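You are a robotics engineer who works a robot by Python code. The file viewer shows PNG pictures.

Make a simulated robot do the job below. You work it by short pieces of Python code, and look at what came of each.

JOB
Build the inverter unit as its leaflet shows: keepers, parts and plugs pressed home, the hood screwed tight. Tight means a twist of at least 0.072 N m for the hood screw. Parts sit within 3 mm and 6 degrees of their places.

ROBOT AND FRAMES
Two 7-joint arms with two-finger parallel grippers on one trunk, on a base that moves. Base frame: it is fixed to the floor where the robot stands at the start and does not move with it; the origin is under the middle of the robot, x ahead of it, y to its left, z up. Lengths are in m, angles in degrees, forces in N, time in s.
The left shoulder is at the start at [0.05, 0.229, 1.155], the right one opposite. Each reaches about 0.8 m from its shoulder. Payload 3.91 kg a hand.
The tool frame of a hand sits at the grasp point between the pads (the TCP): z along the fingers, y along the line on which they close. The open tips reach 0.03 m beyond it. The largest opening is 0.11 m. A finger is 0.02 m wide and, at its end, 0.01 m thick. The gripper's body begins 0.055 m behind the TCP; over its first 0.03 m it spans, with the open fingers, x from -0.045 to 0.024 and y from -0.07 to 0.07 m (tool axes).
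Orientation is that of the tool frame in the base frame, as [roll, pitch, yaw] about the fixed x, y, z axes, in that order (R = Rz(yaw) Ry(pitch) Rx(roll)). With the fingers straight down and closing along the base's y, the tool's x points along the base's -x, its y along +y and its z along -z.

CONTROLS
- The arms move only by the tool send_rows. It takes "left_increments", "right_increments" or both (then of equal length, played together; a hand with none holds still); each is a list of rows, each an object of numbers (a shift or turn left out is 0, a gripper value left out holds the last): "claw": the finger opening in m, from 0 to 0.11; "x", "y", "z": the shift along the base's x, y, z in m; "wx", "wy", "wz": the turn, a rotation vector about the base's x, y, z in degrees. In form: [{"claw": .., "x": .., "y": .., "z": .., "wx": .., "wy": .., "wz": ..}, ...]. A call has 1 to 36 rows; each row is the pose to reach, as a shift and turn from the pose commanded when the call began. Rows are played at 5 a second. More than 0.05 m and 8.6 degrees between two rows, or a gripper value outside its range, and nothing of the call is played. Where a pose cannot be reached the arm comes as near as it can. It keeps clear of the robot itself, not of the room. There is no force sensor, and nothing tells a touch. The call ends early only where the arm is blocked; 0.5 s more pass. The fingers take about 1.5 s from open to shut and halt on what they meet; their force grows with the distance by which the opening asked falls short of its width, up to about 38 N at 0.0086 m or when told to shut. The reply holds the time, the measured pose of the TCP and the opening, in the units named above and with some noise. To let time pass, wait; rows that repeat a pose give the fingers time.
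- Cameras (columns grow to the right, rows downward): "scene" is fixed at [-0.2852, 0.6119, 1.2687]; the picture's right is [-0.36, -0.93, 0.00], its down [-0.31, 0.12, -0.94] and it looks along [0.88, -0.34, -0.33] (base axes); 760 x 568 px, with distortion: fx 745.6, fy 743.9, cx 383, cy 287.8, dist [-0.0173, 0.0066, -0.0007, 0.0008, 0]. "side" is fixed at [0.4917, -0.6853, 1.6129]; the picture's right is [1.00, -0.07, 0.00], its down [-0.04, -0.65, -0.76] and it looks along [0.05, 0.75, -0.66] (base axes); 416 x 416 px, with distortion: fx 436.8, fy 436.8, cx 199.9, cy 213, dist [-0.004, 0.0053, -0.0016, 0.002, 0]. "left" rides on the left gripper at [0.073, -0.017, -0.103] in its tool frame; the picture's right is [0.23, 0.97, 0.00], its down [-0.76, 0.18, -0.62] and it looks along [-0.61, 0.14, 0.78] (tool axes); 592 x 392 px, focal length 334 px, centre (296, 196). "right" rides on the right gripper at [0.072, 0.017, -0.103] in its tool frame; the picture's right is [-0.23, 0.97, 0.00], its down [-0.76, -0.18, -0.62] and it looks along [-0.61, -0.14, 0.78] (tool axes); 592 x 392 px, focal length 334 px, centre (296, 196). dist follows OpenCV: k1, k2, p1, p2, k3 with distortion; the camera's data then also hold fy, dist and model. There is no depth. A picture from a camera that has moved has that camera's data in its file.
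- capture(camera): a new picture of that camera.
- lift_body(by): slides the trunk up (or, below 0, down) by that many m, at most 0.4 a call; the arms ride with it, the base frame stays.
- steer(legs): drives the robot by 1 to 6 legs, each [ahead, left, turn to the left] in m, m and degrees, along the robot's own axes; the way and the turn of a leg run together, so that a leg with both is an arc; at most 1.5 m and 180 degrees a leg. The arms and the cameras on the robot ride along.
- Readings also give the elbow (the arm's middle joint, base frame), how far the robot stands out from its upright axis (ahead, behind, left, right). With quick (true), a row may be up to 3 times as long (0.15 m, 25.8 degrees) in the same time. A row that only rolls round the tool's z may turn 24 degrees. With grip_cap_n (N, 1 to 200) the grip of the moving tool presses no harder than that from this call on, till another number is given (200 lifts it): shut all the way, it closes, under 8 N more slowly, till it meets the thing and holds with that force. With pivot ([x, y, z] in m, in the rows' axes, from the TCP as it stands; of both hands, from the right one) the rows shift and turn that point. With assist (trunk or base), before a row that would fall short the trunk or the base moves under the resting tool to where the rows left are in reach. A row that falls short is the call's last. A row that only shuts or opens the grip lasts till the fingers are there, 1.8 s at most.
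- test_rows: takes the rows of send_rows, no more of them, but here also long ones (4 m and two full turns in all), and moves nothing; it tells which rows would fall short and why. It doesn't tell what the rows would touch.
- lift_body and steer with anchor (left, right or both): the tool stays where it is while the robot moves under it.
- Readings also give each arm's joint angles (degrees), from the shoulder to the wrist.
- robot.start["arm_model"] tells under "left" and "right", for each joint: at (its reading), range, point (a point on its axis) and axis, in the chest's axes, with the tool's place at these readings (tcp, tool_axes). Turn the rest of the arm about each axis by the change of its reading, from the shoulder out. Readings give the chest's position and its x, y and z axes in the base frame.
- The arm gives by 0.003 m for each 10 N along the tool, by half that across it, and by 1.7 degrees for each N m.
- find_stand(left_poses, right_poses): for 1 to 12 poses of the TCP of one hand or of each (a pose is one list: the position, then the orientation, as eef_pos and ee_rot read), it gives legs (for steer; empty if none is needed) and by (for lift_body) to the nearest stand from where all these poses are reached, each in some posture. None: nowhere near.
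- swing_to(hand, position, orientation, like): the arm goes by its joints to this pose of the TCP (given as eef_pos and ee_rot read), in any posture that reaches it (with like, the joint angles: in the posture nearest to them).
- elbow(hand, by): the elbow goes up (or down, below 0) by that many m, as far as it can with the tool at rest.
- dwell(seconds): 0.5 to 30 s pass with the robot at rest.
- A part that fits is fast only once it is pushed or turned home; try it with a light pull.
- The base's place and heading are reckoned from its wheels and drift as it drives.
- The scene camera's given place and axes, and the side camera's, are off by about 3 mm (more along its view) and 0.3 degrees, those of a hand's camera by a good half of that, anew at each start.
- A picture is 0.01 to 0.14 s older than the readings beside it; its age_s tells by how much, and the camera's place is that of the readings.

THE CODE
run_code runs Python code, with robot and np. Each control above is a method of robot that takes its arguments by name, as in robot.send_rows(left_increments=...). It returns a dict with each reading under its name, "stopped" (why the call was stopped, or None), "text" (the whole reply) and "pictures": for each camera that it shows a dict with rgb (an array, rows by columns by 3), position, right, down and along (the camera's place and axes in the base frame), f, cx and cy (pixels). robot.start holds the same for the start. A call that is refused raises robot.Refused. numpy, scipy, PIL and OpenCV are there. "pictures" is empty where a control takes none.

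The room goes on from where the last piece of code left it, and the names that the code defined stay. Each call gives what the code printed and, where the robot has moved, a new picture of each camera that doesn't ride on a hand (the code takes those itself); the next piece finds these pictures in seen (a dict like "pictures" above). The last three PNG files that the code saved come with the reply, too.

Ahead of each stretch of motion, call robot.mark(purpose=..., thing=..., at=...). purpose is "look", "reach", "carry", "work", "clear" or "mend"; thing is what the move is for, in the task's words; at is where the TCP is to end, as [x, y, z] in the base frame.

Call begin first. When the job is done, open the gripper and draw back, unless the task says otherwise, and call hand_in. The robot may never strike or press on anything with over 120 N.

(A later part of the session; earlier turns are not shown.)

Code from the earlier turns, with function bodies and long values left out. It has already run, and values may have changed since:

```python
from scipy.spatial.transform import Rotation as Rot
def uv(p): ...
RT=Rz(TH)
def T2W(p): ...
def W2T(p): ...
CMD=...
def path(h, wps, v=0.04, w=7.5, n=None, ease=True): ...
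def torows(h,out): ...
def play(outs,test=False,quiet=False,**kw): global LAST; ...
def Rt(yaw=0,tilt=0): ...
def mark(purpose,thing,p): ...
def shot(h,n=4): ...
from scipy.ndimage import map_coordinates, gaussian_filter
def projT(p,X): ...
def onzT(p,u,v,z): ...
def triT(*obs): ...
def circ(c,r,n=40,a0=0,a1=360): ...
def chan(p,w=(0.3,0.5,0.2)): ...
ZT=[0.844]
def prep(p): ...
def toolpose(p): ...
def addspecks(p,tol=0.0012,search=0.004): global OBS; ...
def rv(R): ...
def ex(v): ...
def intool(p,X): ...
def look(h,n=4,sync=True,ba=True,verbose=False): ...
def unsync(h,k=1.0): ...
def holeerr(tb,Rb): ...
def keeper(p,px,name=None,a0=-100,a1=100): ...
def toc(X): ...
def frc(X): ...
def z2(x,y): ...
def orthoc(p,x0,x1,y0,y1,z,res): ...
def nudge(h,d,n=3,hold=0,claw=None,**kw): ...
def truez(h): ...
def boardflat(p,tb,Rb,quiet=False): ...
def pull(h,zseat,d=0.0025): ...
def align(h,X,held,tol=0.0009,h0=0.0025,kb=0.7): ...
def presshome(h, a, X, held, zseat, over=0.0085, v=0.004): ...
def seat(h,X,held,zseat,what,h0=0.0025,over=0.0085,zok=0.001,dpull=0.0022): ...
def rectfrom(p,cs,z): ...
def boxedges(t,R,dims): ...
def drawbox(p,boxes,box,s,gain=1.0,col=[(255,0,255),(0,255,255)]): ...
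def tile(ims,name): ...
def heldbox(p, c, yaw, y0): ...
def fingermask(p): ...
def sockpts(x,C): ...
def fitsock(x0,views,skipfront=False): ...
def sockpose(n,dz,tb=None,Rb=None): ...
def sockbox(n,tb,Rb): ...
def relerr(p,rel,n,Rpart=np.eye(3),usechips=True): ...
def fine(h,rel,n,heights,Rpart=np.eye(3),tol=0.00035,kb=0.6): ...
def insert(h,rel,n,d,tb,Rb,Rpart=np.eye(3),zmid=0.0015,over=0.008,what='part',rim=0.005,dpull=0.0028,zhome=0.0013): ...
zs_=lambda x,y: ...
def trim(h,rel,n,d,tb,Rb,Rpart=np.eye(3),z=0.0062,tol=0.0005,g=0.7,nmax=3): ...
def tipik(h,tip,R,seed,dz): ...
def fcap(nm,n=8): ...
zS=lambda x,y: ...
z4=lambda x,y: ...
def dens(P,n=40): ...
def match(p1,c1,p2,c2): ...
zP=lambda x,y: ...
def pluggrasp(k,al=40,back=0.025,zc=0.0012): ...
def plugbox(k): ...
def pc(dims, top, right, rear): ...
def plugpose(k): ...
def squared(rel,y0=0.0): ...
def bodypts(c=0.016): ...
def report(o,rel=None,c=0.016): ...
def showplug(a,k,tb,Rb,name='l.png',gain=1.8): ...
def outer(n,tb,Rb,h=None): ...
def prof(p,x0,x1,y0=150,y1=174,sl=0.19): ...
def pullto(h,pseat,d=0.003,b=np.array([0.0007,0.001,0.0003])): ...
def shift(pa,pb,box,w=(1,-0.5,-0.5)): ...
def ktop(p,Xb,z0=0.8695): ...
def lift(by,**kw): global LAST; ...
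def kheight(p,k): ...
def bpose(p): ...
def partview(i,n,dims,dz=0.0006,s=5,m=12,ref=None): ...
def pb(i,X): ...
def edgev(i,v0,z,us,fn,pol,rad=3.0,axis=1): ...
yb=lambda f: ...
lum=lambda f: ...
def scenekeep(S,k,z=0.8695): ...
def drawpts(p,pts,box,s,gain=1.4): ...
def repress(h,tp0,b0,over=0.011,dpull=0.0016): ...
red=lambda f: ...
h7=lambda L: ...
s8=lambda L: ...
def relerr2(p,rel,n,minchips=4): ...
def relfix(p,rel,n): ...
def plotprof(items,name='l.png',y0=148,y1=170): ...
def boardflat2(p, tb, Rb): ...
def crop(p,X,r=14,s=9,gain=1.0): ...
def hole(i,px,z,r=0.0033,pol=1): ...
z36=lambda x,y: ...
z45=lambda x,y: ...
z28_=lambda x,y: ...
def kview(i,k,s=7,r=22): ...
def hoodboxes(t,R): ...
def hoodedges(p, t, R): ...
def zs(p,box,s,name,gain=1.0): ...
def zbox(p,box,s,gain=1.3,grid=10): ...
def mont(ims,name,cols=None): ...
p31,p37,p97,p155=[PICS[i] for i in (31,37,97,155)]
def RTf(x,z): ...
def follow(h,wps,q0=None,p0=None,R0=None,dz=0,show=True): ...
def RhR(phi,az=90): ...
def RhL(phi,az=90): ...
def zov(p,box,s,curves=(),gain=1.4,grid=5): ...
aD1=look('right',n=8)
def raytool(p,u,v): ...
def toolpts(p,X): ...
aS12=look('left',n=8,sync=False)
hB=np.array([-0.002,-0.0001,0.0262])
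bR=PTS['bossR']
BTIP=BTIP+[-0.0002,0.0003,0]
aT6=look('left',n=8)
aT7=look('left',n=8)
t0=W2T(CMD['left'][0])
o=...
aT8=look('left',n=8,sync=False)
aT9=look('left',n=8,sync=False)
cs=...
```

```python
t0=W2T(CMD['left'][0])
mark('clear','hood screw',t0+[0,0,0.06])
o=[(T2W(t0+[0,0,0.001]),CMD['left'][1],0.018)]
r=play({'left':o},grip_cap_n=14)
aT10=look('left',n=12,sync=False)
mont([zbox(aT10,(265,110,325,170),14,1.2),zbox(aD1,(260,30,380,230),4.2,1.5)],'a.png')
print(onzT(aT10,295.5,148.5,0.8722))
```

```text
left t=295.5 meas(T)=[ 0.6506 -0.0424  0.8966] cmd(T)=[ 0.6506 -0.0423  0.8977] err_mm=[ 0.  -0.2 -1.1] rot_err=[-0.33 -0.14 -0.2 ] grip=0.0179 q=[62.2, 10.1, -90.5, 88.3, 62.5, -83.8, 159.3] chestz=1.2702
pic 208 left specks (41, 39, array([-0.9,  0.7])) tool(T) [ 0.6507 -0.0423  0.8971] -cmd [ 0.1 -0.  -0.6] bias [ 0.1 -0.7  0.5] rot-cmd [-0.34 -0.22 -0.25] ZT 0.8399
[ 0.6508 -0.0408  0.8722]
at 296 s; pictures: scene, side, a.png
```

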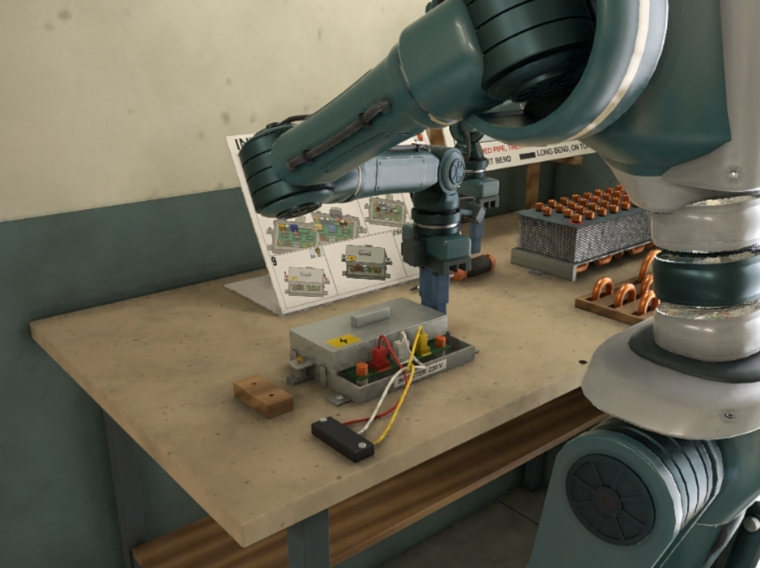

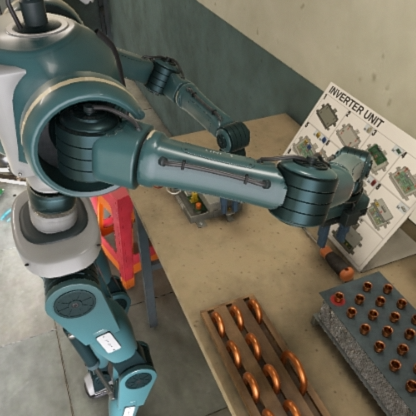

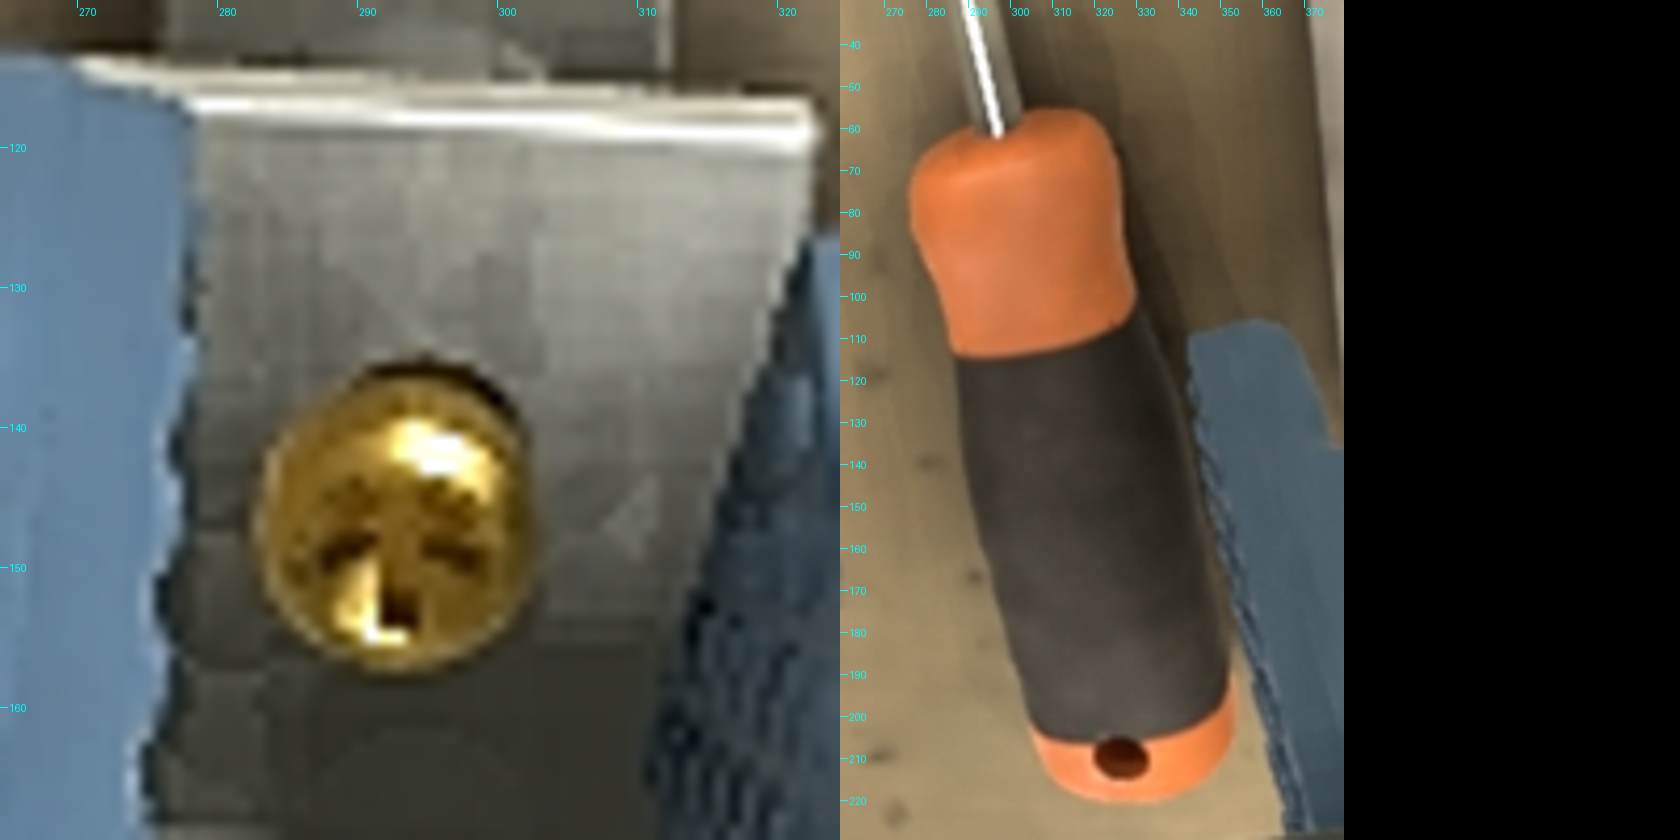

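```python
print('B head',onzT(aT10,292.7,150,0.8722),'A head',onzT(aS12,296.7,149.5,0.8722))
print('hole',triT((p31,155,250.8),(aD1,326.5,210)),triT((p31,155,250.8),(aD1,326.5,210),(p97,527,201.5)))
# axis from shaft centre lines
def shaftpts(p,A,B,r=0.0025,s0=0.02,s1=0.09,n=20,w=(0.1,0.1,0.8)):
    d=(B-A)/np.linalg.norm(B-A); out=[]
    img=chan(p,w)
    for s in np.linspace(s0,s1,n):
        X=A+d*s; q=projT(p,np.array([X,X+d*0.001])); t=q[1]-q[0]; t/=np.linalg.norm(t); nn=np.array([t[1],-t[0]])
        out.append((s,q[0],nn))
    return out
A=np.array([0.8087,-0.1399,0.8447]);B=np.array([0.8036,-0.3306,0.856])
d=(B-A)/np.linalg.norm(B-A)
line=np.array([A+d*s for s in np.arange(0,0.205,0.005)])
sc=fcap('scene',8)
mont([zov(aD1,(250,0,390,230),4,[line],1.4,10),zov(p97,(470,0,592,230),4,[line],1.4,10),zov(p155,(470,0,592,230),4,[line],1.4,10)],'a.png')
mont([zov(p31,(125,120,435,280),5,[line],1.4,10)],'b.png')
```

```text
B head [ 0.652  -0.04    0.8722] A head [0.6535 0.1919 0.8722]
hole (array([ 0.8032, -0.3302,  0.8711]), [0.1, 0.1]) (array([ 0.8034, -0.3293,  0.8711]), [0.9, 0.6, 1.4])
at 296 s; pictures: a.png, b.png
```

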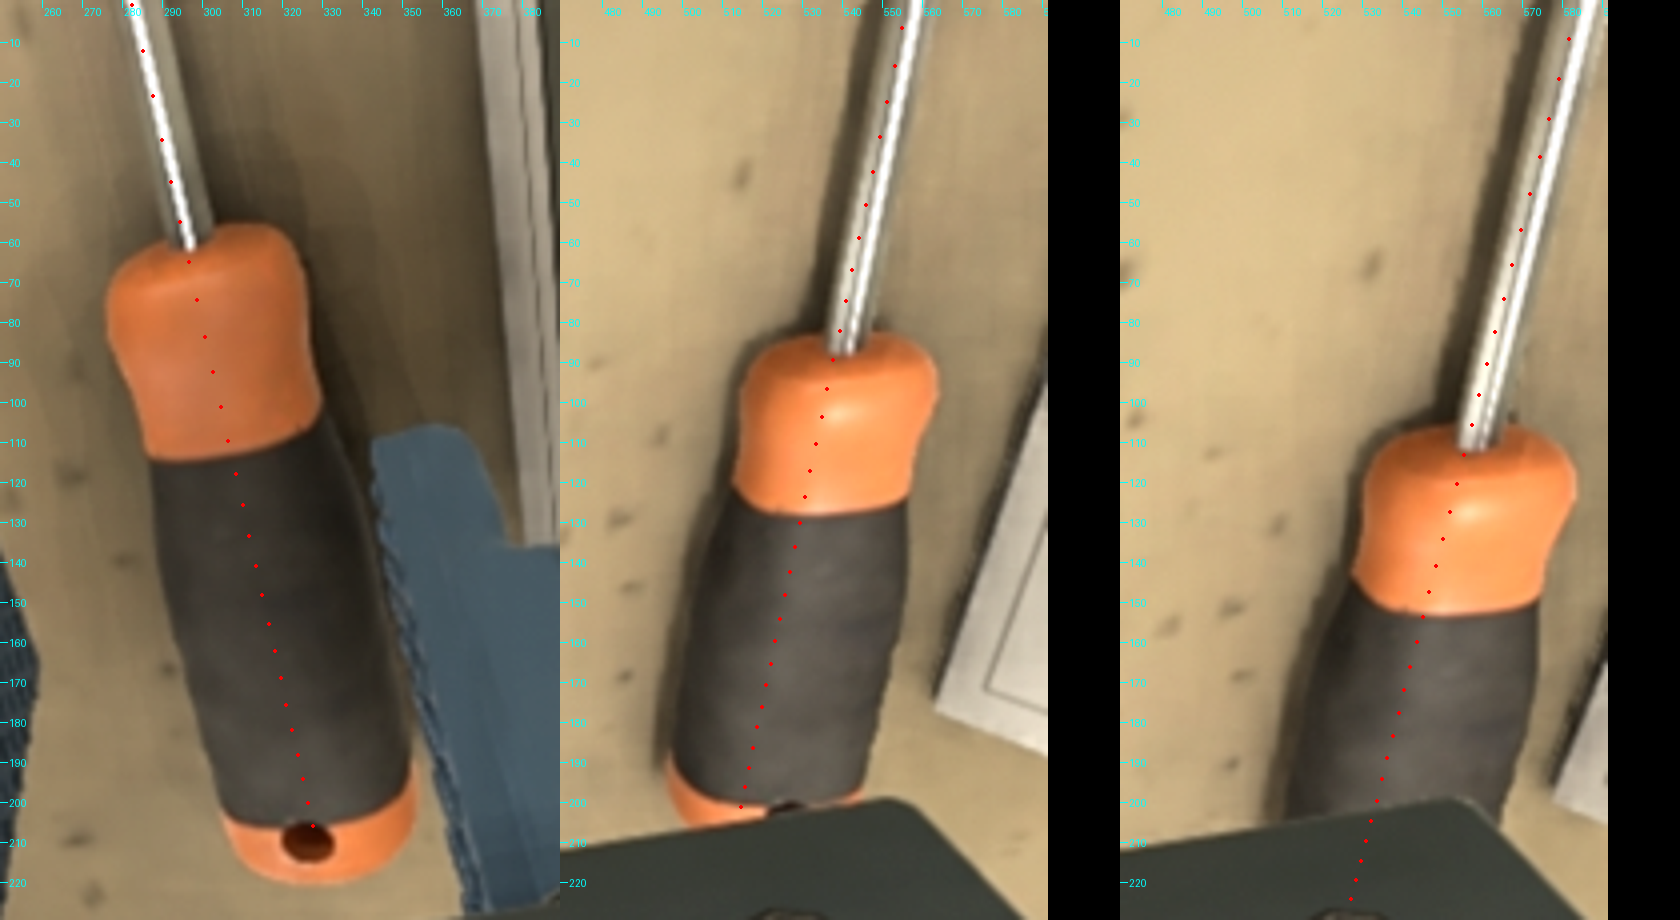

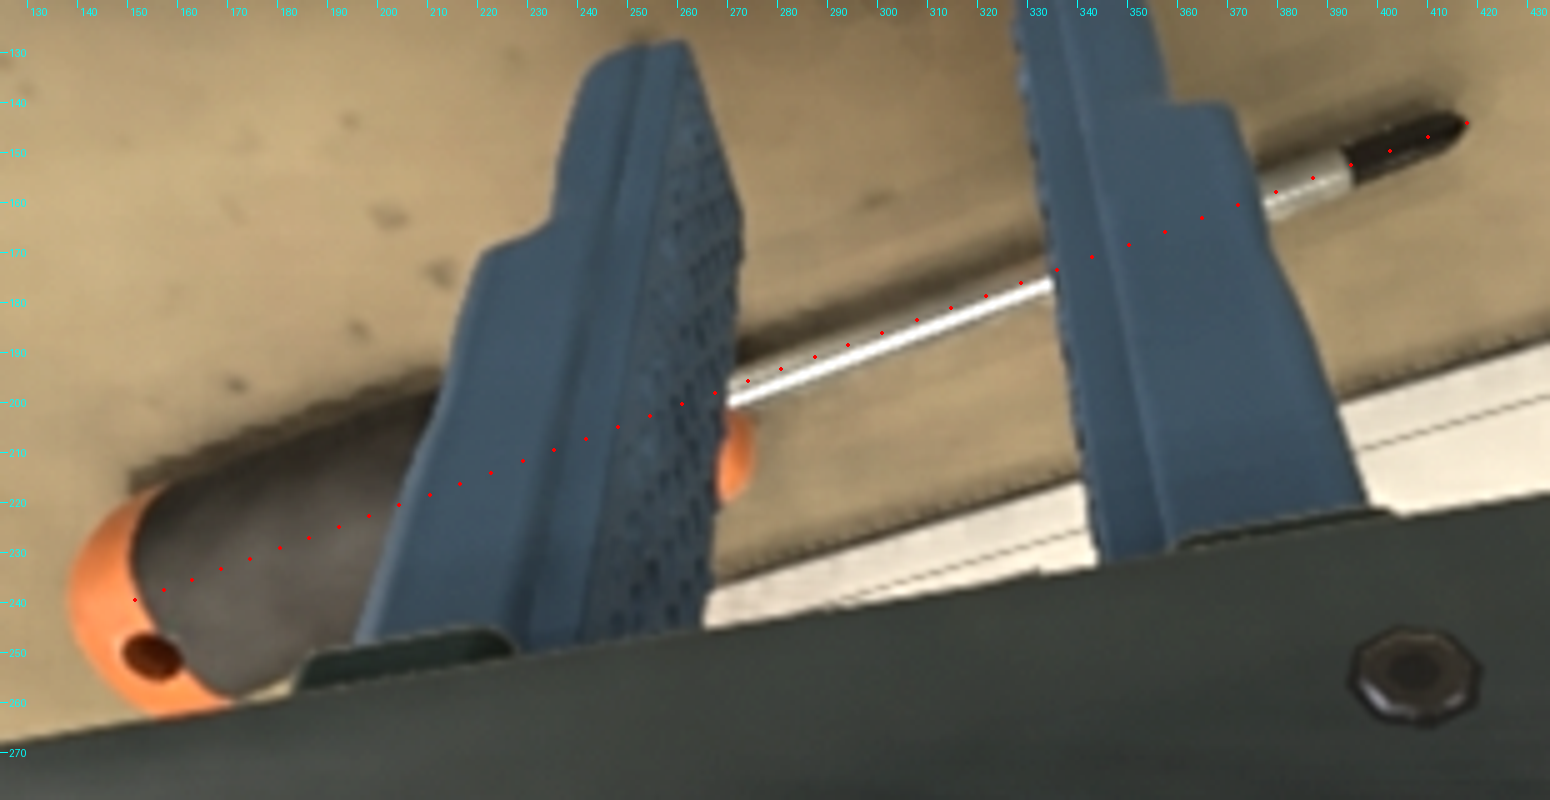

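```python
print(triT((aD1,297.0,59.5),(p97,540.6,85.5),(p155,559.3,109.3)))
DT=np.array([0.8087,-0.1399,0.8447]); DC=triT((aD1,297.0,59.5),(p97,540.6,85.5),(p155,559.3,109.3))[0]
da=(DC-DT)/np.linalg.norm(DC-DT); print(da,np.linalg.norm(DC-DT),DT+da*0.19)
# handle half-widths from the top view
def halfw(p,A,a,ss,w=(0.3,0.5,0.2)):
    for s in ss:
        X=A+a*s; y=np.cross([0,0,1],a); y/=np.linalg.norm(y)
        ts=np.arange(-0.022,0.022,0.0001); q=projT(p,X+ts[:,None]*y)
        rgb=np.asarray(p['rgb']).astype(float)
        val=np.array([map_coordinates(gaussian_filter(rgb[...,k],0.6),[q[:,1],q[:,0]],order=3) for k in range(3)])
        g=np.linalg.norm(np.gradient(val,axis=1),axis=0)
        m1=(ts<-0.009)&(ts>-0.0175);m2=(ts>0.009)&(ts<0.0175)
        l=ts[m1][g[m1].argmax()];r_=ts[m2][g[m2].argmax()]
        print(round(s,3),'w',round((r_-l)*1000,1),'c',round((r_+l)*500,1))
halfw(aD1,DT,da,np.arange(0.104,0.202,0.006))
```

```text
(array([ 0.8068, -0.2417,  0.8517]), [0.1, 0.2, 0.2])
[-0.0188 -0.9974  0.069 ] 0.10210844047632438 [ 0.8051 -0.3294  0.8578]
0.104 w 22.1 c 0.6
0.11 w 26.8 c 0.2
0.116 w 26.1 c -0.1
0.122 w 25.0 c 0.1
0.128 w 24.9 c -0.1
0.134 w 27.9 c 0.7
0.14 w 32.0 c 1.5
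0.146 w 32.9 c 1.0
0.152 w 33.2 c 0.9
0.158 w 33.5 c 0.7
0.164 w 31.7 c 0.2
0.17 w 31.5 c -0.1
0.176 w 32.0 c 0.1
0.182 w 31.6 c 0.1
0.188 w 32.5 c 0.4
0.194 w 29.7 c 0.1
0.2 w 31.3 c 0.0
at 296 s; pictures: none, as the robot has not moved
```

```python
print('leaflet edge',onzT(aD1,370,20,ZT[0]),onzT(aD1,381,130,ZT[0]))
SG=0.122
G0=DT+da*SG; RPK=Rt(-91.1); XPK=np.array([G0[0],G0[1],0.873])
RpT=RT.T@RPK
DREL=(RpT.T@(DT-XPK),RpT.T@da); print(DREL)
def hando(G,phi,az):
    RR=RhR(phi,az); RrT=RT.T@RR
    a=RrT@DREL[1]; XRr=np.array(G)-RrT@(DREL[0]+DREL[1]*SG); tip=XRr+RrT@DREL[0]
    y=RrT[:,1]; z=-a; y=y-z*(y@z); y/=np.linalg.norm(y); x=np.cross(y,z)
    if x[2]<0: x=-x
    return XRr,RR,tip,a,RTf(x,z)
for az in (90,80):
    XRr,RR,tip,a,RL=hando([0.66,-0.13,0.98],42,az)
    print(XRr,tip,a)
    follow('right',[(XPK,RPK),(XPK+[-0.01,0,0.05],RPK),([0.72,-0.21,0.98],Rt(-180)),(XRr,RR)])
    follow('left',[([0.651,-0.04,0.95],Rt(80)),(tip+a*0.265,RL),(tip+a*0.177,RL),([0.651,-0.04,1.06],Rt(75))])
```

```text
leaflet edge [ 0.8473 -0.2357  0.8399] [ 0.8466 -0.3003  0.8399]
(array([ 0.1217, -0.    ,  0.0283]), array([-0.9976,  0.0003, -0.069 ]))
[ 0.66   -0.1433  0.9948] [ 0.66   -0.2148  0.8923] [-0.0003  0.6952  0.7188]
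right [ 0.806 -0.262  0.873] q [  69.   33.  -92.   64. -100.   70.  -56.] err 0.0 margin 43 elbow [ 0.561 -0.398  1.171] turn 0.0
right [ 0.796 -0.262  0.923] q [ 74.  38. -94.  74. -98.  74. -51.] err 0.0 margin 41 elbow [ 0.557 -0.421  1.2  ] turn 0.0
right [ 0.72 -0.21  0.98] q [ 82.  44. -98. 100. -98.  78.  57.] err 0.0 margin 37 elbow [ 0.545 -0.446  1.235] turn 89.0
right [ 0.66  -0.143  0.995] q [ 59.  58. -78. 112. -79.  51. 131.] err 0.0 margin 32 elbow [ 0.468 -0.498  1.181] turn 97.0
left [ 0.651 -0.04   0.95 ] q [ 67.  11. -88.  94.  68. -89. 162.] err 0.0 margin 10 elbow [0.59  0.254 1.152] turn 0.0
left [ 0.66  -0.031  1.083] q [ 54.  30. -57. 112.  81. -71. 158.] err 0.0 margin 10 elbow [0.535 0.355 1.116] turn 45.0
left [ 0.66  -0.092  1.02 ] q [ 38.  13. -49. 103.  63. -77. 151.] err 0.0 margin 16 elbow [0.505 0.27  1.039] turn 0.0
left [ 0.651 -0.04   1.06 ] q [  98.   11. -102.   99.   96.  -79.  161.] err 0.0 margin 9 elbow [0.612 0.253 1.307] turn 46.0
[ 0.6577 -0.1431  0.9948] [ 0.6453 -0.2135  0.8923] [0.1204 0.6847 0.7188]
right [ 0.806 -0.262  0.873] q [  69.   33.  -92.   64. -100.   70.  -56.] err 0.0 margin 43 elbow [ 0.561 -0.398  1.171] turn 0.0
right [ 0.796 -0.262  0.923] q [ 74.  38. -94.  74. -98.  74. -51.] err 0.0 margin 41 elbow [ 0.557 -0.421  1.2  ] turn 0.0
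right [ 0.72 -0.21  0.98] q [ 82.  44. -98. 100. -98.  78.  57.] err 0.0 margin 37 elbow [ 0.545 -0.446  1.235] turn 89.0
right [ 0.658 -0.143  0.995] q [ 44.  58. -61. 117. -94.  53. 146.] err 0.0 margin 26 elbow [ 0.442 -0.498  1.147] turn 106.0
left [ 0.651 -0.04   0.95 ] q [ 67.  11. -88.  94.  68. -89. 162.] err 0.0 margin 10 elbow [0.59  0.254 1.152] turn 0.0
left [ 0.677 -0.032  1.083] q [ 72.  33. -76. 103. 102. -60. 141.] err 0.0 margin 13 elbow [0.564 0.365 1.19 ] turn 44.0
left [ 0.667 -0.092  1.02 ] q [ 55.  20. -67.  97.  83. -65. 143.] err 0.0 margin 29 elbow [0.555 0.302 1.107] turn 0.0
left [ 0.651 -0.04   1.06 ] q [  98.   11. -102.   99.   96.  -79.  161.] err 0.0 margin 11 elbow [0.612 0.253 1.307] turn 44.0
at 296 s; pictures: none, as the robot has not moved
```

```python
GH=np.array([0.66,-0.13,0.98])
XRr,RR,tipH,aH_,RL=hando(GH,42,84)
unsync('left')
t0=W2T(CMD['left'][0])
RL0=CMD['left'][1]
oL=path('left',[(t0+[0,-0.001,0.02],None,None),(t0+[0,0,0.06],ex(rv(RL@RL0.T)*0.08)@RL0,0.025),(tipH+aH_*0.265,RL,0.05)],v=0.035,w=7)
oR=path('right',[(XPK+[0,0,0.025],RPK,0.038),(XPK+[0,0,0.004],RPK,0.038)],v=0.012)
for p,R,c in oL: print(W2T(p).round(3),c)
n=max(len(oL),len(oR))
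oR2=[(CMD['right'][0].copy(),CMD['right'][1],CMD['right'][2])]*(n-len(oR))+oR
r=play({'left':oL,'right':oR2},test=True)
# whole way on, as a test only
sv={h:[CMD[h][0].copy(),CMD[h][1].copy(),CMD[h][2]] for h in CMD}
tl=[oL[3],oL[-1],(T2W(tipH+aH_*0.177),RL,0.05),(T2W([0.651,-0.04,1.06]),Rt(72),0.05),(T2W([0.651,-0.04,1.04]),Rt(72),0.05),(T2W([0.651,-0.04,1.04]),Rt(-20),0.05),(T2W([0.651,-0.04,1.04]),Rt(-100),0.05)]
print(robot.test_rows(left_increments=torows('left',tl))['text'])
tr=[oR[-1],(T2W(XPK+[-0.01,0,0.05]),RPK,0.0),(T2W([0.72,-0.21,0.98]),Rt(-180),0.0),(T2W(XRr),RR,0.0)]
print(torows('right',tr))
print(robot.test_rows(right_increments=torows('right',tr))['text'])
```

```text
[ 0.651 -0.042  0.907] 0.018
[ 0.651 -0.042  0.936] 0.02127385682895917
[ 0.651 -0.041  0.964] 0.02619133325071425
[ 0.651 -0.04   0.989] 0.03000071993059997
[ 0.653 -0.039  1.012] 0.03381010661048569
[ 0.656 -0.037  1.033] 0.03761949329037141
[ 0.66  -0.036  1.052] 0.04142887997025713
[ 0.664 -0.034  1.068] 0.045238266650142855
[ 0.669 -0.032  1.079] 0.0487302044400381
[ 0.67  -0.031  1.083] 0.05
every row is in reach
left hand would fall short: row 7 (row 7: joint 3, 7 at its end (1 is at the shoulder); short by 0.003 m and 139.0 degrees; another posture of the arm reaches the last pose; with assist the robot looks for a place from which the rows are in reach)
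[{'x': 0.004002, 'y': 0.003403, 'z': -0.04796, 'wx': 0.0, 'wy': 0.0, 'wz': 0.4, 'claw': 0.038}, {'x': -0.005453, 'y': 0.000147, 'z': -0.00196, 'wx': 0.0, 'wy': 0.0, 'wz': 0.4, 'claw': 0.0}, {'x': -0.09449, 'y': 0.024049, 'z': 0.05504, 'wx': 0.0, 'wy': -0.0, 'wz': -88.5}, {'x': -0.174274, 'y': 0.067197, 'z': 0.069812, 'wx': 16.582302, 'wy': -60.82318, 'wz': 164.106264}]
right hand would fall short: row 4 (row 4: joint 3, 7 at its end (1 is at the shoulder); short by 0.01 m and 29.0 degrees; another posture of the arm reaches the last pose; with assist the robot looks for a place from which the rows are in reach)
at 296 s; pictures: scene, side
```

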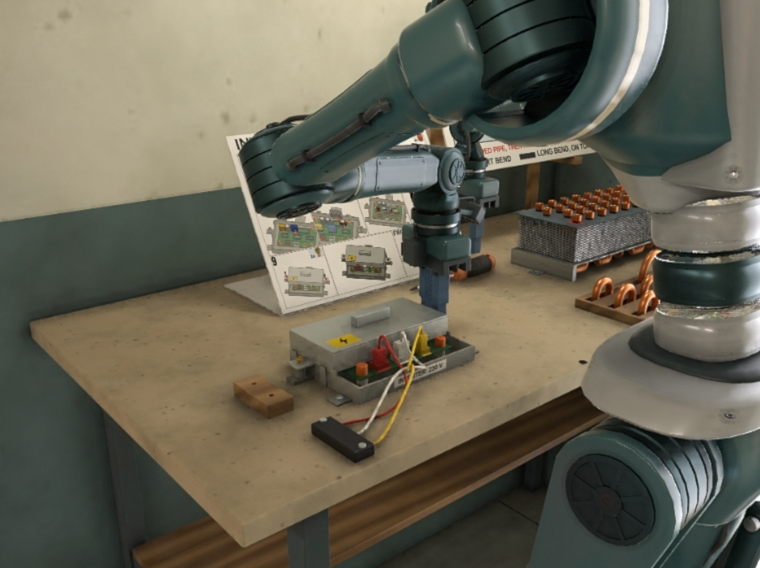

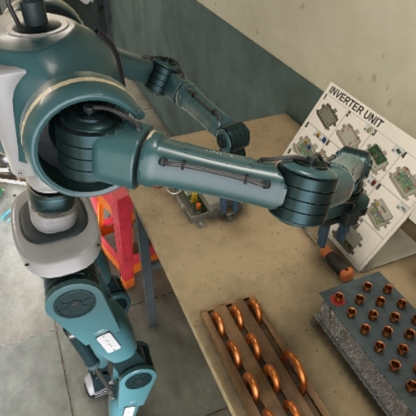

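```python
def torows(h,out):
    rows=[];cp=CMD[h][2];prev=np.zeros(3)
    for p,R,c in out:
        d=p-CMD[h][0]; w=np.degrees(Rot.from_matrix(R@CMD[h][1].T).as_rotvec()); n=np.linalg.norm(w)
        if n>1e-6:
            w=min((w*(n+360*k)/n for k in (-2,-1,0,1)),key=lambda x:np.linalg.norm(x-prev))
        prev=w
        row=dict(x=d[0],y=d[1],z=d[2],wx=w[0],wy=w[1],wz=w[2])
        if abs(c-cp)>1e-7: row['claw']=c;cp=c
        rows.append({k:round(float(v),6) for k,v in row.items()})
    return rows
tl=[oL[3],oL[-1],(T2W(tipH+aH_*0.177),RL,0.05),(T2W([0.651,-0.04,1.06]),Rt(72),0.05)]+[(T2W([0.651,-0.04,1.04]),Rt(y),0.05) for y in (72,-20,-100,-150,-200)]
print(robot.test_rows(left_increments=torows('left',tl))['text'])
tr=[oR[-1],(T2W(XPK+[-0.01,0,0.05]),RPK,0.0),(T2W([0.72,-0.21,0.98]),Rt(-180),0.0),(T2W((XRr+[0.72,-0.21,0.98])/2),ex(rv(RR@Rt(-180).T)/2)@Rt(-180),0.0),(T2W(XRr),RR,0.0)]
print(torows('right',tr))
print(robot.test_rows(right_increments=torows('right',tr))['text'])
```

```text
every row is in reach
[{'x': 0.004002, 'y': 0.003403, 'z': -0.04796, 'wx': 0.0, 'wy': 0.0, 'wz': 0.4, 'claw': 0.038}, {'x': -0.005453, 'y': 0.000147, 'z': -0.00196, 'wx': 0.0, 'wy': 0.0, 'wz': 0.4, 'claw': 0.0}, {'x': -0.09449, 'y': 0.024049, 'z': 0.05504, 'wx': 0.0, 'wy': -0.0, 'wz': -88.5}, {'x': -0.134382, 'y': 0.045623, 'z': 0.062426, 'wx': -7.661442, 'wy': 28.101845, 'wz': -132.536391}, {'x': -0.174274, 'y': 0.067197, 'z': 0.069812, 'wx': -17.374819, 'wy': 63.730097, 'wz': -171.949379}]
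every row is in reach
at 296 s; pictures: scene, side
```

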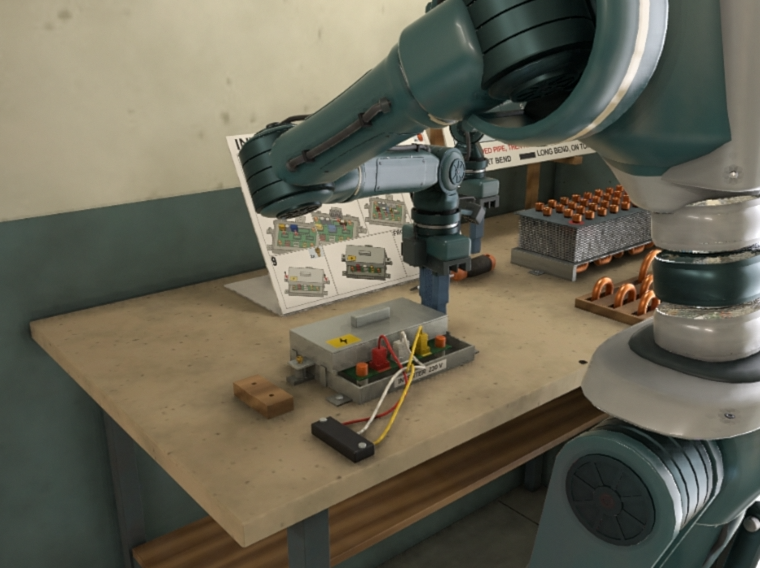

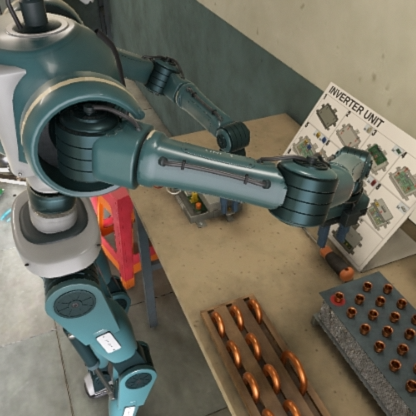

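```python
oR=path('right',[(XPK+[0,0,0.025],RPK,0.038),(XPK,RPK,0.038)],v=0.012)
n=max(len(oL),len(oR))
oR2=[(CMD['right'][0].copy(),CMD['right'][1],CMD['right'][2])]*(n-len(oR))+oR
mark('reach','screwdriver',XPK)
r=play({'left':oL,'right':oR2})
aD2=look('right',n=8)
aL1=shot('left',8)
tp,Rw=toolpose(aD2)
print('grasp point in tool',intool(aD2,G0))
line=np.array([DT+da*s for s in np.arange(0,0.205,0.005)])
mont([zov(aD2,(0,0,592,392),1.6,[line],1.3,0),zbox(aL1,(0,0,592,392),1.6,1.1,0)],'a.png')
```

```text
left t=298.3 meas(T)=[ 0.6704 -0.0318  1.0826] cmd(T)=[ 0.6703 -0.0311  1.0828] err_mm=[ 0.  -0.7 -0.2] rot_err=[-0.36 -0.02 -0.14] grip=0.05 q=[58.9, 30.3, -61.2, 106.3, 89.4, -69.1, 148.2] chestz=1.2698
right t=298.3 meas(T)=[ 0.8081 -0.2604  0.8748] cmd(T)=[ 0.8064 -0.2616  0.873 ] err_mm=[1.7 1.2 1.8] rot_err=[-0.  -0.2 -0.2] grip=0.0385 q=[75.5, 31.9, -105.5, 63.3, -91.1, 63.8, -55.0] chestz=1.2698
pic 209 right specks (33, 32, array([0.1, 1. ])) tool(T) [ 0.8082 -0.2596  0.8744] -cmd [1.8 2.  1.4] bias [-0.7  0.5  1.4] rot-cmd [ 0.   -0.19 -0.26] ZT 0.8399
grasp point in tool [-0.0021 -0.0018  0.0213]
at 298 s; pictures: scene, side, a.png
```

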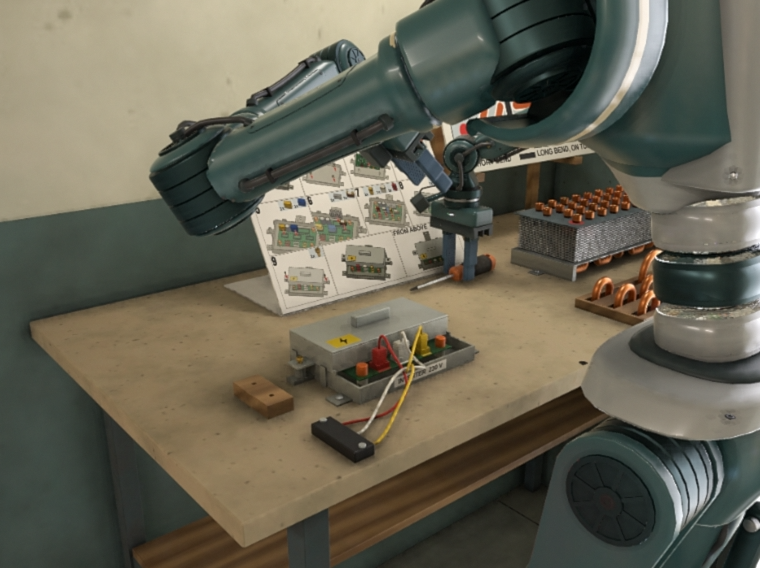

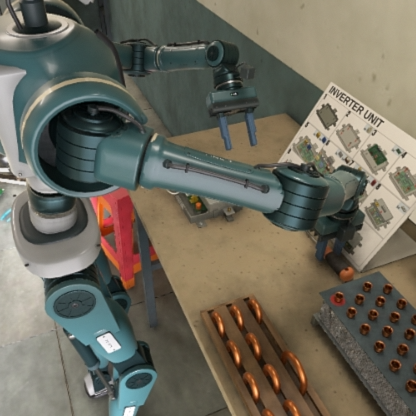

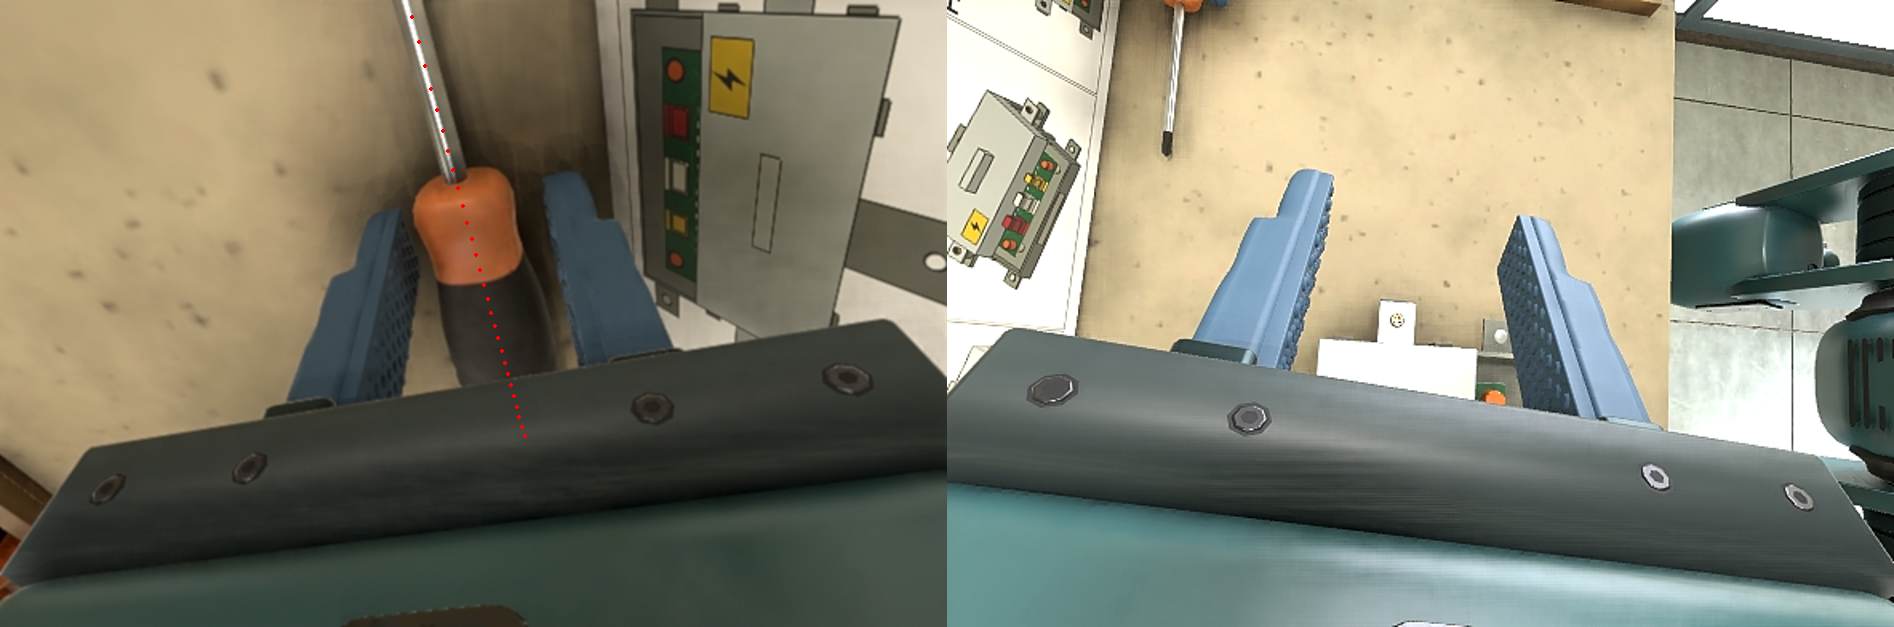

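```python
prep(aL1); print(addspecks(aL1))
o=path('right',[(XPK+[0.0003,0.0002,0],RPK,0.038)],n=2); o.append((o[-1][0],o[-1][1],0.0))
r=play({'right':o},grip_cap_n=38)
aD3=look('right',n=8)
aL2=look('left',n=8)
print('grasp point in tool',intool(aD3,G0))
mont([zov(aD3,(220,0,380,250),3.5,[line],1.3,10),zov(aL2,(110,0,190,110),8,[line],1.0,10)],'a.png')
PUTBACK=(toolpose(aD3)[0].copy(),toolpose(aD3)[1].copy())
```

```text
(147, 108, array([-0.7, -0. ]))
right t=299.4 meas(T)=[ 0.8071 -0.2617  0.8737] cmd(T)=[ 0.8067 -0.2614  0.873 ] err_mm=[ 0.4 -0.3  0.7] rot_err=[ 0.1 -0.2  0.2] grip=0.0267 q=[75.3, 32.3, -105.5, 63.5, -91.3, 63.5, -55.6] chestz=1.2698
pic 211 right specks (33, 32, array([ 1.2, -0. ])) tool(T) [ 0.8068 -0.2619  0.8726] -cmd [ 0.1 -0.5 -0.4] bias [-0.5 -0.   1. ] rot-cmd [-0.01 -0.24  0.22] ZT 0.8399
pic 212 left specks (145, 131, array([-0.6,  0.3])) tool(T) [ 0.6701 -0.0316  1.0832] -cmd [-0.3 -0.5  0.4] bias [-0.3 -0.5  0.4] rot-cmd [-0.38 -0.04 -0.3 ] ZT 0.8399
grasp point in tool [ 0.0003 -0.0005  0.0194]
at 299 s; pictures: scene, side, a.png
```

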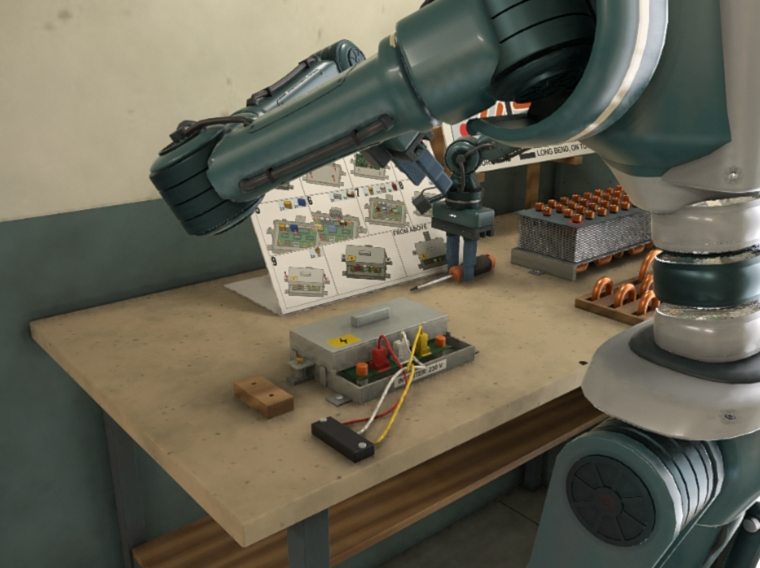

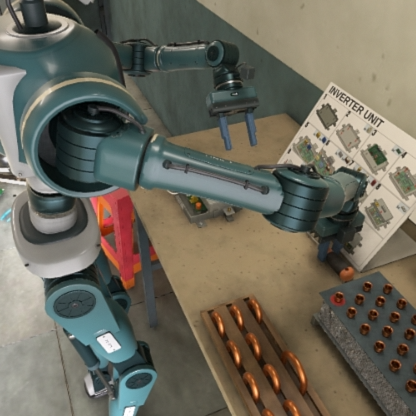

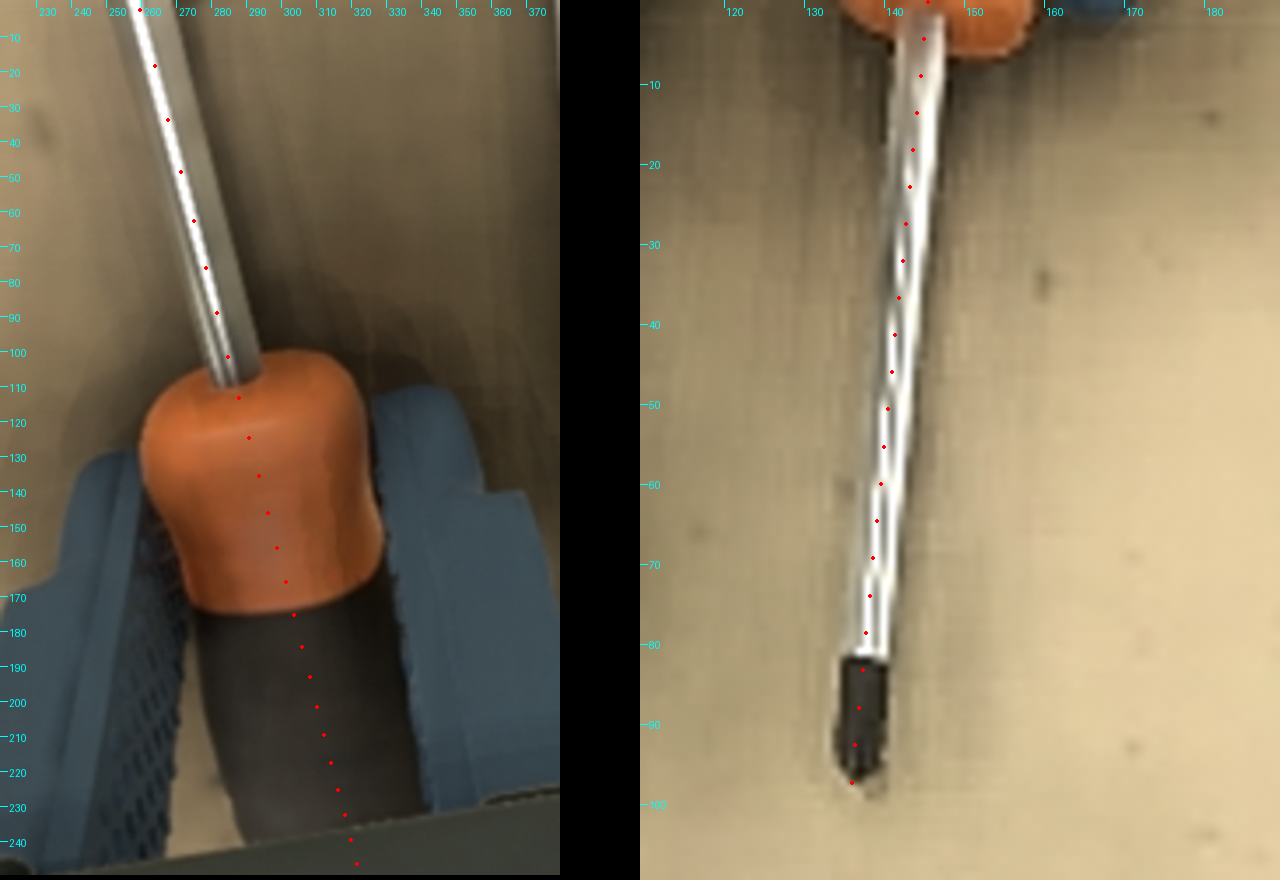

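```python
tp,Rw=toolpose(aD3); RwT=RT.T@Rw
tipn=DT+np.array([-0.0006,0,0]); an=(DC-tipn)/np.linalg.norm(DC-tipn)
DREL=(RwT.T@(tipn-tp),RwT.T@an); print(DREL)
# right pose so that the driver lies on the left tool's axis
tpL,RwL=toolpose(aL2); aAx=-(RT.T@RwL)[:,2]; tipH=tpL-aAx*0.265
def rightfor(tip,a,ydir):
    d=DREL[1]; y=np.array([0,1.,0]); y=y-d*(y@d); y/=np.linalg.norm(y)
    Bt=np.c_[d,y,np.cross(d,y)]
    yw=ydir-a*(ydir@a); yw/=np.linalg.norm(yw)
    Rn=np.c_[a,yw,np.cross(a,yw)]@Bt.T
    return tip-Rn@DREL[0],RT@Rn
yL=(RT.T@RwL)[:,1]; yR=(RT.T@RR)[:,1]
XR2,RR2=rightfor(tipH,aAx,yL*np.sign(yL@yR))
print(XR2,XRr,np.degrees(rv(RR2@RR.T)))
unsync('right')
t0=W2T(CMD['right'][0])
Rmid=ex(rv(RR2@Rt(-185).T)*0.18)@Rt(-185)
o=path('right',[(t0+[-0.002,0,0.025],None,None),(t0+[-0.025,0.005,0.065],Rt(-104),None),([0.705,-0.215,0.985],Rmid,None),(XR2,RR2,None)],v=0.03,w=8.0)
rows=torows('right',o)
W=np.array([[r_['wx'],r_['wy'],r_['wz']] for r_ in rows]); print(len(o),np.linalg.norm(np.diff(W,axis=0),axis=1).round(1))
LF=np.array([tpL+(RT.T@RwL)@np.array([x,y,0.03]) for x in (-0.01,0.01) for y in (-0.035,-0.025,0.025,0.035)])
for p,R,c in o:
    Rn=RT.T@R; tip=W2T(p)+Rn@DREL[0]; end=tip+Rn@DREL[1]*0.203; cam=W2T(p)+Rn@np.array([0.072,0.017,-0.103])
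    print(W2T(p).round(3),'tip',tip.round(3),'leaflet gap',round(0.847+(tip[2]-0.84)*0.56-tip[0],3),'end',end.round(3),'to left tips',np.linalg.norm(LF-end,axis=1).min().round(3),'cam',cam.round(3))
r=play({'right':o},test=True)
```

```text
(array([ 0.122 , -0.0007,  0.0278]), array([-0.9976,  0.0027, -0.0689]))
[ 0.6574 -0.1437  0.9958] [ 0.6586 -0.1432  0.9948] [-0.3639 -0.0624 -0.3965]
29 [2.3 7.2 7.2 7.2 7.2 7.2 7.2 7.2 7.2 7.2 7.2 7.2 7.2 7.2 7.2 7.2 7.4 7.4 7.4 7.5 7.5 7.5 7.6 7.6 7.6 7.7 7.1 2.6]
[ 0.807 -0.262  0.881] tip [ 0.809 -0.14   0.853] leaflet gap 0.046 end [ 0.805 -0.342  0.867] to left tips 0.359 cam [ 0.825 -0.19   0.984]
[ 0.803 -0.262  0.905] tip [ 0.81  -0.14   0.877] leaflet gap 0.058 end [ 0.798 -0.342  0.891] to left tips 0.344 cam [ 0.824 -0.191  1.008]
[ 0.788 -0.259  0.93 ] tip [ 0.81  -0.138  0.902] leaflet gap 0.072 end [ 0.773 -0.338  0.916] to left tips 0.322 cam [ 0.818 -0.191  1.033]
[ 0.778 -0.255  0.94 ] tip [ 0.814 -0.139  0.913] leaflet gap 0.073 end [ 0.753 -0.332  0.927] to left tips 0.308 cam [ 0.817 -0.192  1.043]
[ 0.77  -0.253  0.947] tip [ 0.82  -0.141  0.919] leaflet gap 0.071 end [ 0.736 -0.325  0.934] to left tips 0.297 cam [ 0.817 -0.195  1.05 ]
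[ 0.763 -0.25   0.953] tip [ 0.826 -0.146  0.924] leaflet gap 0.069 end [ 0.719 -0.318  0.94 ] to left tips 0.286 cam [ 0.818 -0.199  1.055]
[ 0.756 -0.247  0.958] tip [ 0.831 -0.152  0.929] leaflet gap 0.066 end [ 0.704 -0.309  0.945] to left tips 0.275 cam [ 0.818 -0.204  1.06 ]
[ 0.75  -0.244  0.963] tip [ 0.836 -0.159  0.933] leaflet gap 0.063 end [ 0.691 -0.3    0.951] to left tips 0.264 cam [ 0.818 -0.209  1.064]
[ 0.744 -0.242  0.967] tip [ 0.84  -0.167  0.936] leaflet gap 0.061 end [ 0.678 -0.289  0.955] to left tips 0.254 cam [ 0.817 -0.216  1.067]
[ 0.738 -0.239  0.97 ] tip [ 0.842 -0.177  0.938] leaflet gap 0.06 end [ 0.667 -0.278  0.959] to left tips 0.243 cam [ 0.816 -0.223  1.069]
[ 0.733 -0.236  0.973] tip [ 0.844 -0.187  0.94 ] leaflet gap 0.059 end [ 0.658 -0.266  0.963] to left tips 0.232 cam [ 0.813 -0.23   1.071]
[ 0.728 -0.233  0.976] tip [ 0.844 -0.198  0.942] leaflet gap 0.06 end [ 0.65  -0.253  0.967] to left tips 0.22 cam [ 0.81  -0.237  1.073]
[ 0.724 -0.23   0.978] tip [ 0.842 -0.21   0.942] leaflet gap 0.063 end [ 0.643 -0.24   0.97 ] to left tips 0.208 cam [ 0.805 -0.244  1.074]
[ 0.719 -0.226  0.98 ] tip [ 0.838 -0.221  0.943] leaflet gap 0.066 end [ 0.638 -0.226  0.973] to left tips 0.195 cam [ 0.799 -0.251  1.075]
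[ 0.714 -0.223  0.982] tip [ 0.833 -0.232  0.943] leaflet gap 0.072 end [ 0.634 -0.213  0.975] to left tips 0.182 cam [ 0.792 -0.258  1.076]
[ 0.71  -0.219  0.983] tip [ 0.826 -0.243  0.944] leaflet gap 0.079 end [ 0.631 -0.199  0.978] to left tips 0.169 cam [ 0.783 -0.263  1.077]
[ 0.705 -0.215  0.985] tip [ 0.817 -0.253  0.944] leaflet gap 0.088 end [ 0.629 -0.185  0.981] to left tips 0.156 cam [ 0.774 -0.268  1.077]
[ 0.7   -0.211  0.986] tip [ 0.806 -0.259  0.939] leaflet gap 0.097 end [ 0.628 -0.172  0.986] to left tips 0.143 cam [ 0.766 -0.276  1.073]
[ 0.695 -0.206  0.988] tip [ 0.793 -0.263  0.934] leaflet gap 0.107 end [ 0.628 -0.16   0.992] to left tips 0.129 cam [ 0.756 -0.281  1.069]
[ 0.691 -0.2    0.989] tip [ 0.78  -0.265  0.929] leaflet gap 0.117 end [ 0.629 -0.148  0.998] to left tips 0.116 cam [ 0.746 -0.286  1.065]
[ 0.686 -0.195  0.991] tip [ 0.765 -0.266  0.925] leaflet gap 0.129 end [ 0.631 -0.136  1.004] to left tips 0.103 cam [ 0.734 -0.289  1.06 ]
[ 0.682 -0.188  0.992] tip [ 0.75  -0.265  0.92 ] leaflet gap 0.141 end [ 0.634 -0.125  1.01 ] to left tips 0.09 cam [ 0.721 -0.291  1.055]
[ 0.678 -0.182  0.993] tip [ 0.734 -0.262  0.915] leaflet gap 0.154 end [ 0.638 -0.114  1.016] to left tips 0.078 cam [ 0.707 -0.291  1.05 ]
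[ 0.674 -0.175  0.994] tip [ 0.718 -0.257  0.91 ] leaflet gap 0.168 end [ 0.642 -0.105  1.021] to left tips 0.067 cam [ 0.693 -0.289  1.045]
[ 0.67  -0.168  0.995] tip [ 0.702 -0.25   0.906] leaflet gap 0.182 end [ 0.647 -0.096  1.026] to left tips 0.058 cam [ 0.678 -0.286  1.04 ]
[ 0.666 -0.161  0.995] tip [ 0.686 -0.242  0.902] leaflet gap 0.196 end [ 0.653 -0.089  1.031] to left tips 0.05 cam [ 0.662 -0.281  1.035]
[ 0.662 -0.153  0.996] tip [ 0.67  -0.231  0.898] leaflet gap 0.21 end [ 0.658 -0.082  1.035] to left tips 0.045 cam [ 0.647 -0.274  1.031]
[ 0.659 -0.146  0.996] tip [ 0.655 -0.22   0.895] leaflet gap 0.223 end [ 0.663 -0.076  1.038] to left tips 0.042 cam [ 0.632 -0.266  1.026]
[ 0.657 -0.144  0.996] tip [ 0.65  -0.216  0.894] leaflet gap 0.227 end [ 0.665 -0.075  1.039] to left tips 0.042 cam [ 0.627 -0.263  1.025]
every row is in reach
at 299 s; pictures: scene, side
```

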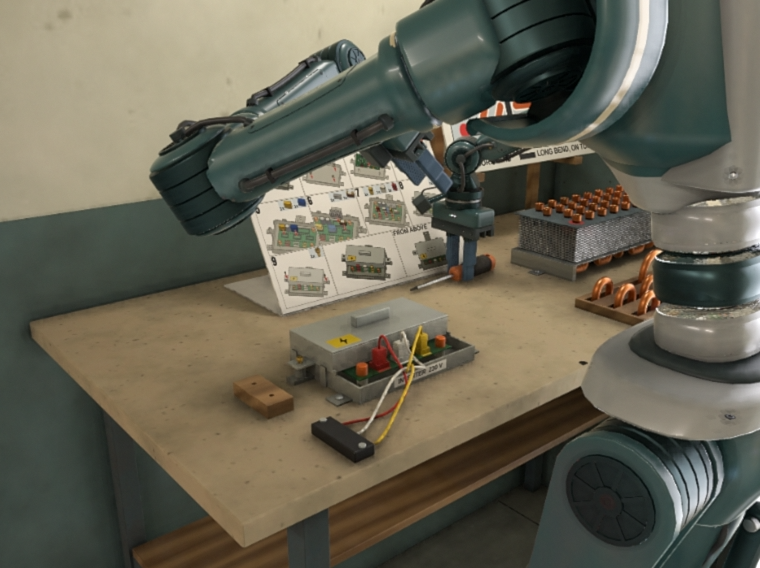

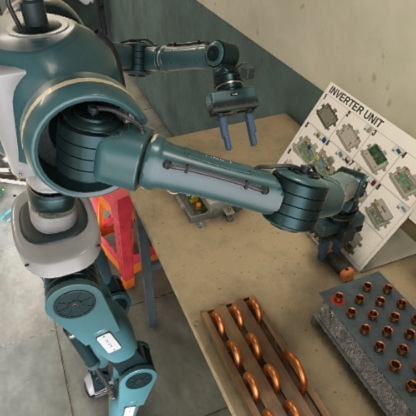

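```python
mark('carry','screwdriver',XR2)
OGO=[(p.copy(),R.copy(),c) for p,R,c in o]
r=play({'right':o})
aD4=look('right',n=8)
aL3=look('left',n=8)
print('slip',shift(aD3,aD4,(255,95,330,180)))
tp,Rw=toolpose(aD4); RwT=RT.T@Rw
tipD=tp+RwT@DREL[0]; aD=RwT@DREL[1]
line=np.array([tipD+aD*s for s in np.arange(0,0.2051,0.005)])
print('in left tool: tip',intool(aL3,tipD),'end',intool(aL3,tipD+aD*0.203))
sc=fcap('scene',8); sd=fcap('side',8)
mont([zov(aD4,(0,0,592,392),1.6,[line],1.3,0),zov(aL3,(0,0,592,392),1.6,[line],1.1,0)],'a.png')
mont([zov(aL3,(250,0,350,130),7,[line],1.1,10),zov(sc,(420,160,520,290),7,[line],1.3,10)],'b.png')
```

```text
right t=305.7 meas(T)=[ 0.6575 -0.1439  0.9964] cmd(T)=[ 0.6574 -0.1437  0.9958] err_mm=[ 0.  -0.2  0.6] rot_err=[ 0.05 -0.18  0.06] grip=0.0266 q=[78.7, 59.7, -102.4, 115.2, -77.6, 37.0, 138.1] chestz=1.27
pic 213 right specks (28, 26, array([0.5, 0.3])) tool(T) [ 0.6573 -0.1436  0.996 ] -cmd [-0.1  0.1  0.2] bias [-0.1  0.1  0.2] rot-cmd [ 0.01 -0.23  0.1 ] ZT 0.8399
pic 214 left specks (124, 109, array([-0.8, -0.1])) tool(T) [ 0.6702 -0.0316  1.083 ] -cmd [ 0.1 -0.  -0.2] bias [-0.2 -0.5  0.2] rot-cmd [-0.34 -0.04 -0.28] ZT 0.8399
slip [ 0.51 -0.2 ]
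in left tool: tip [ 0.0003 -0.0002  0.2647] end [0.0003 0.0005 0.0617]
at 306 s; pictures: scene, side, a.png, b.png
```

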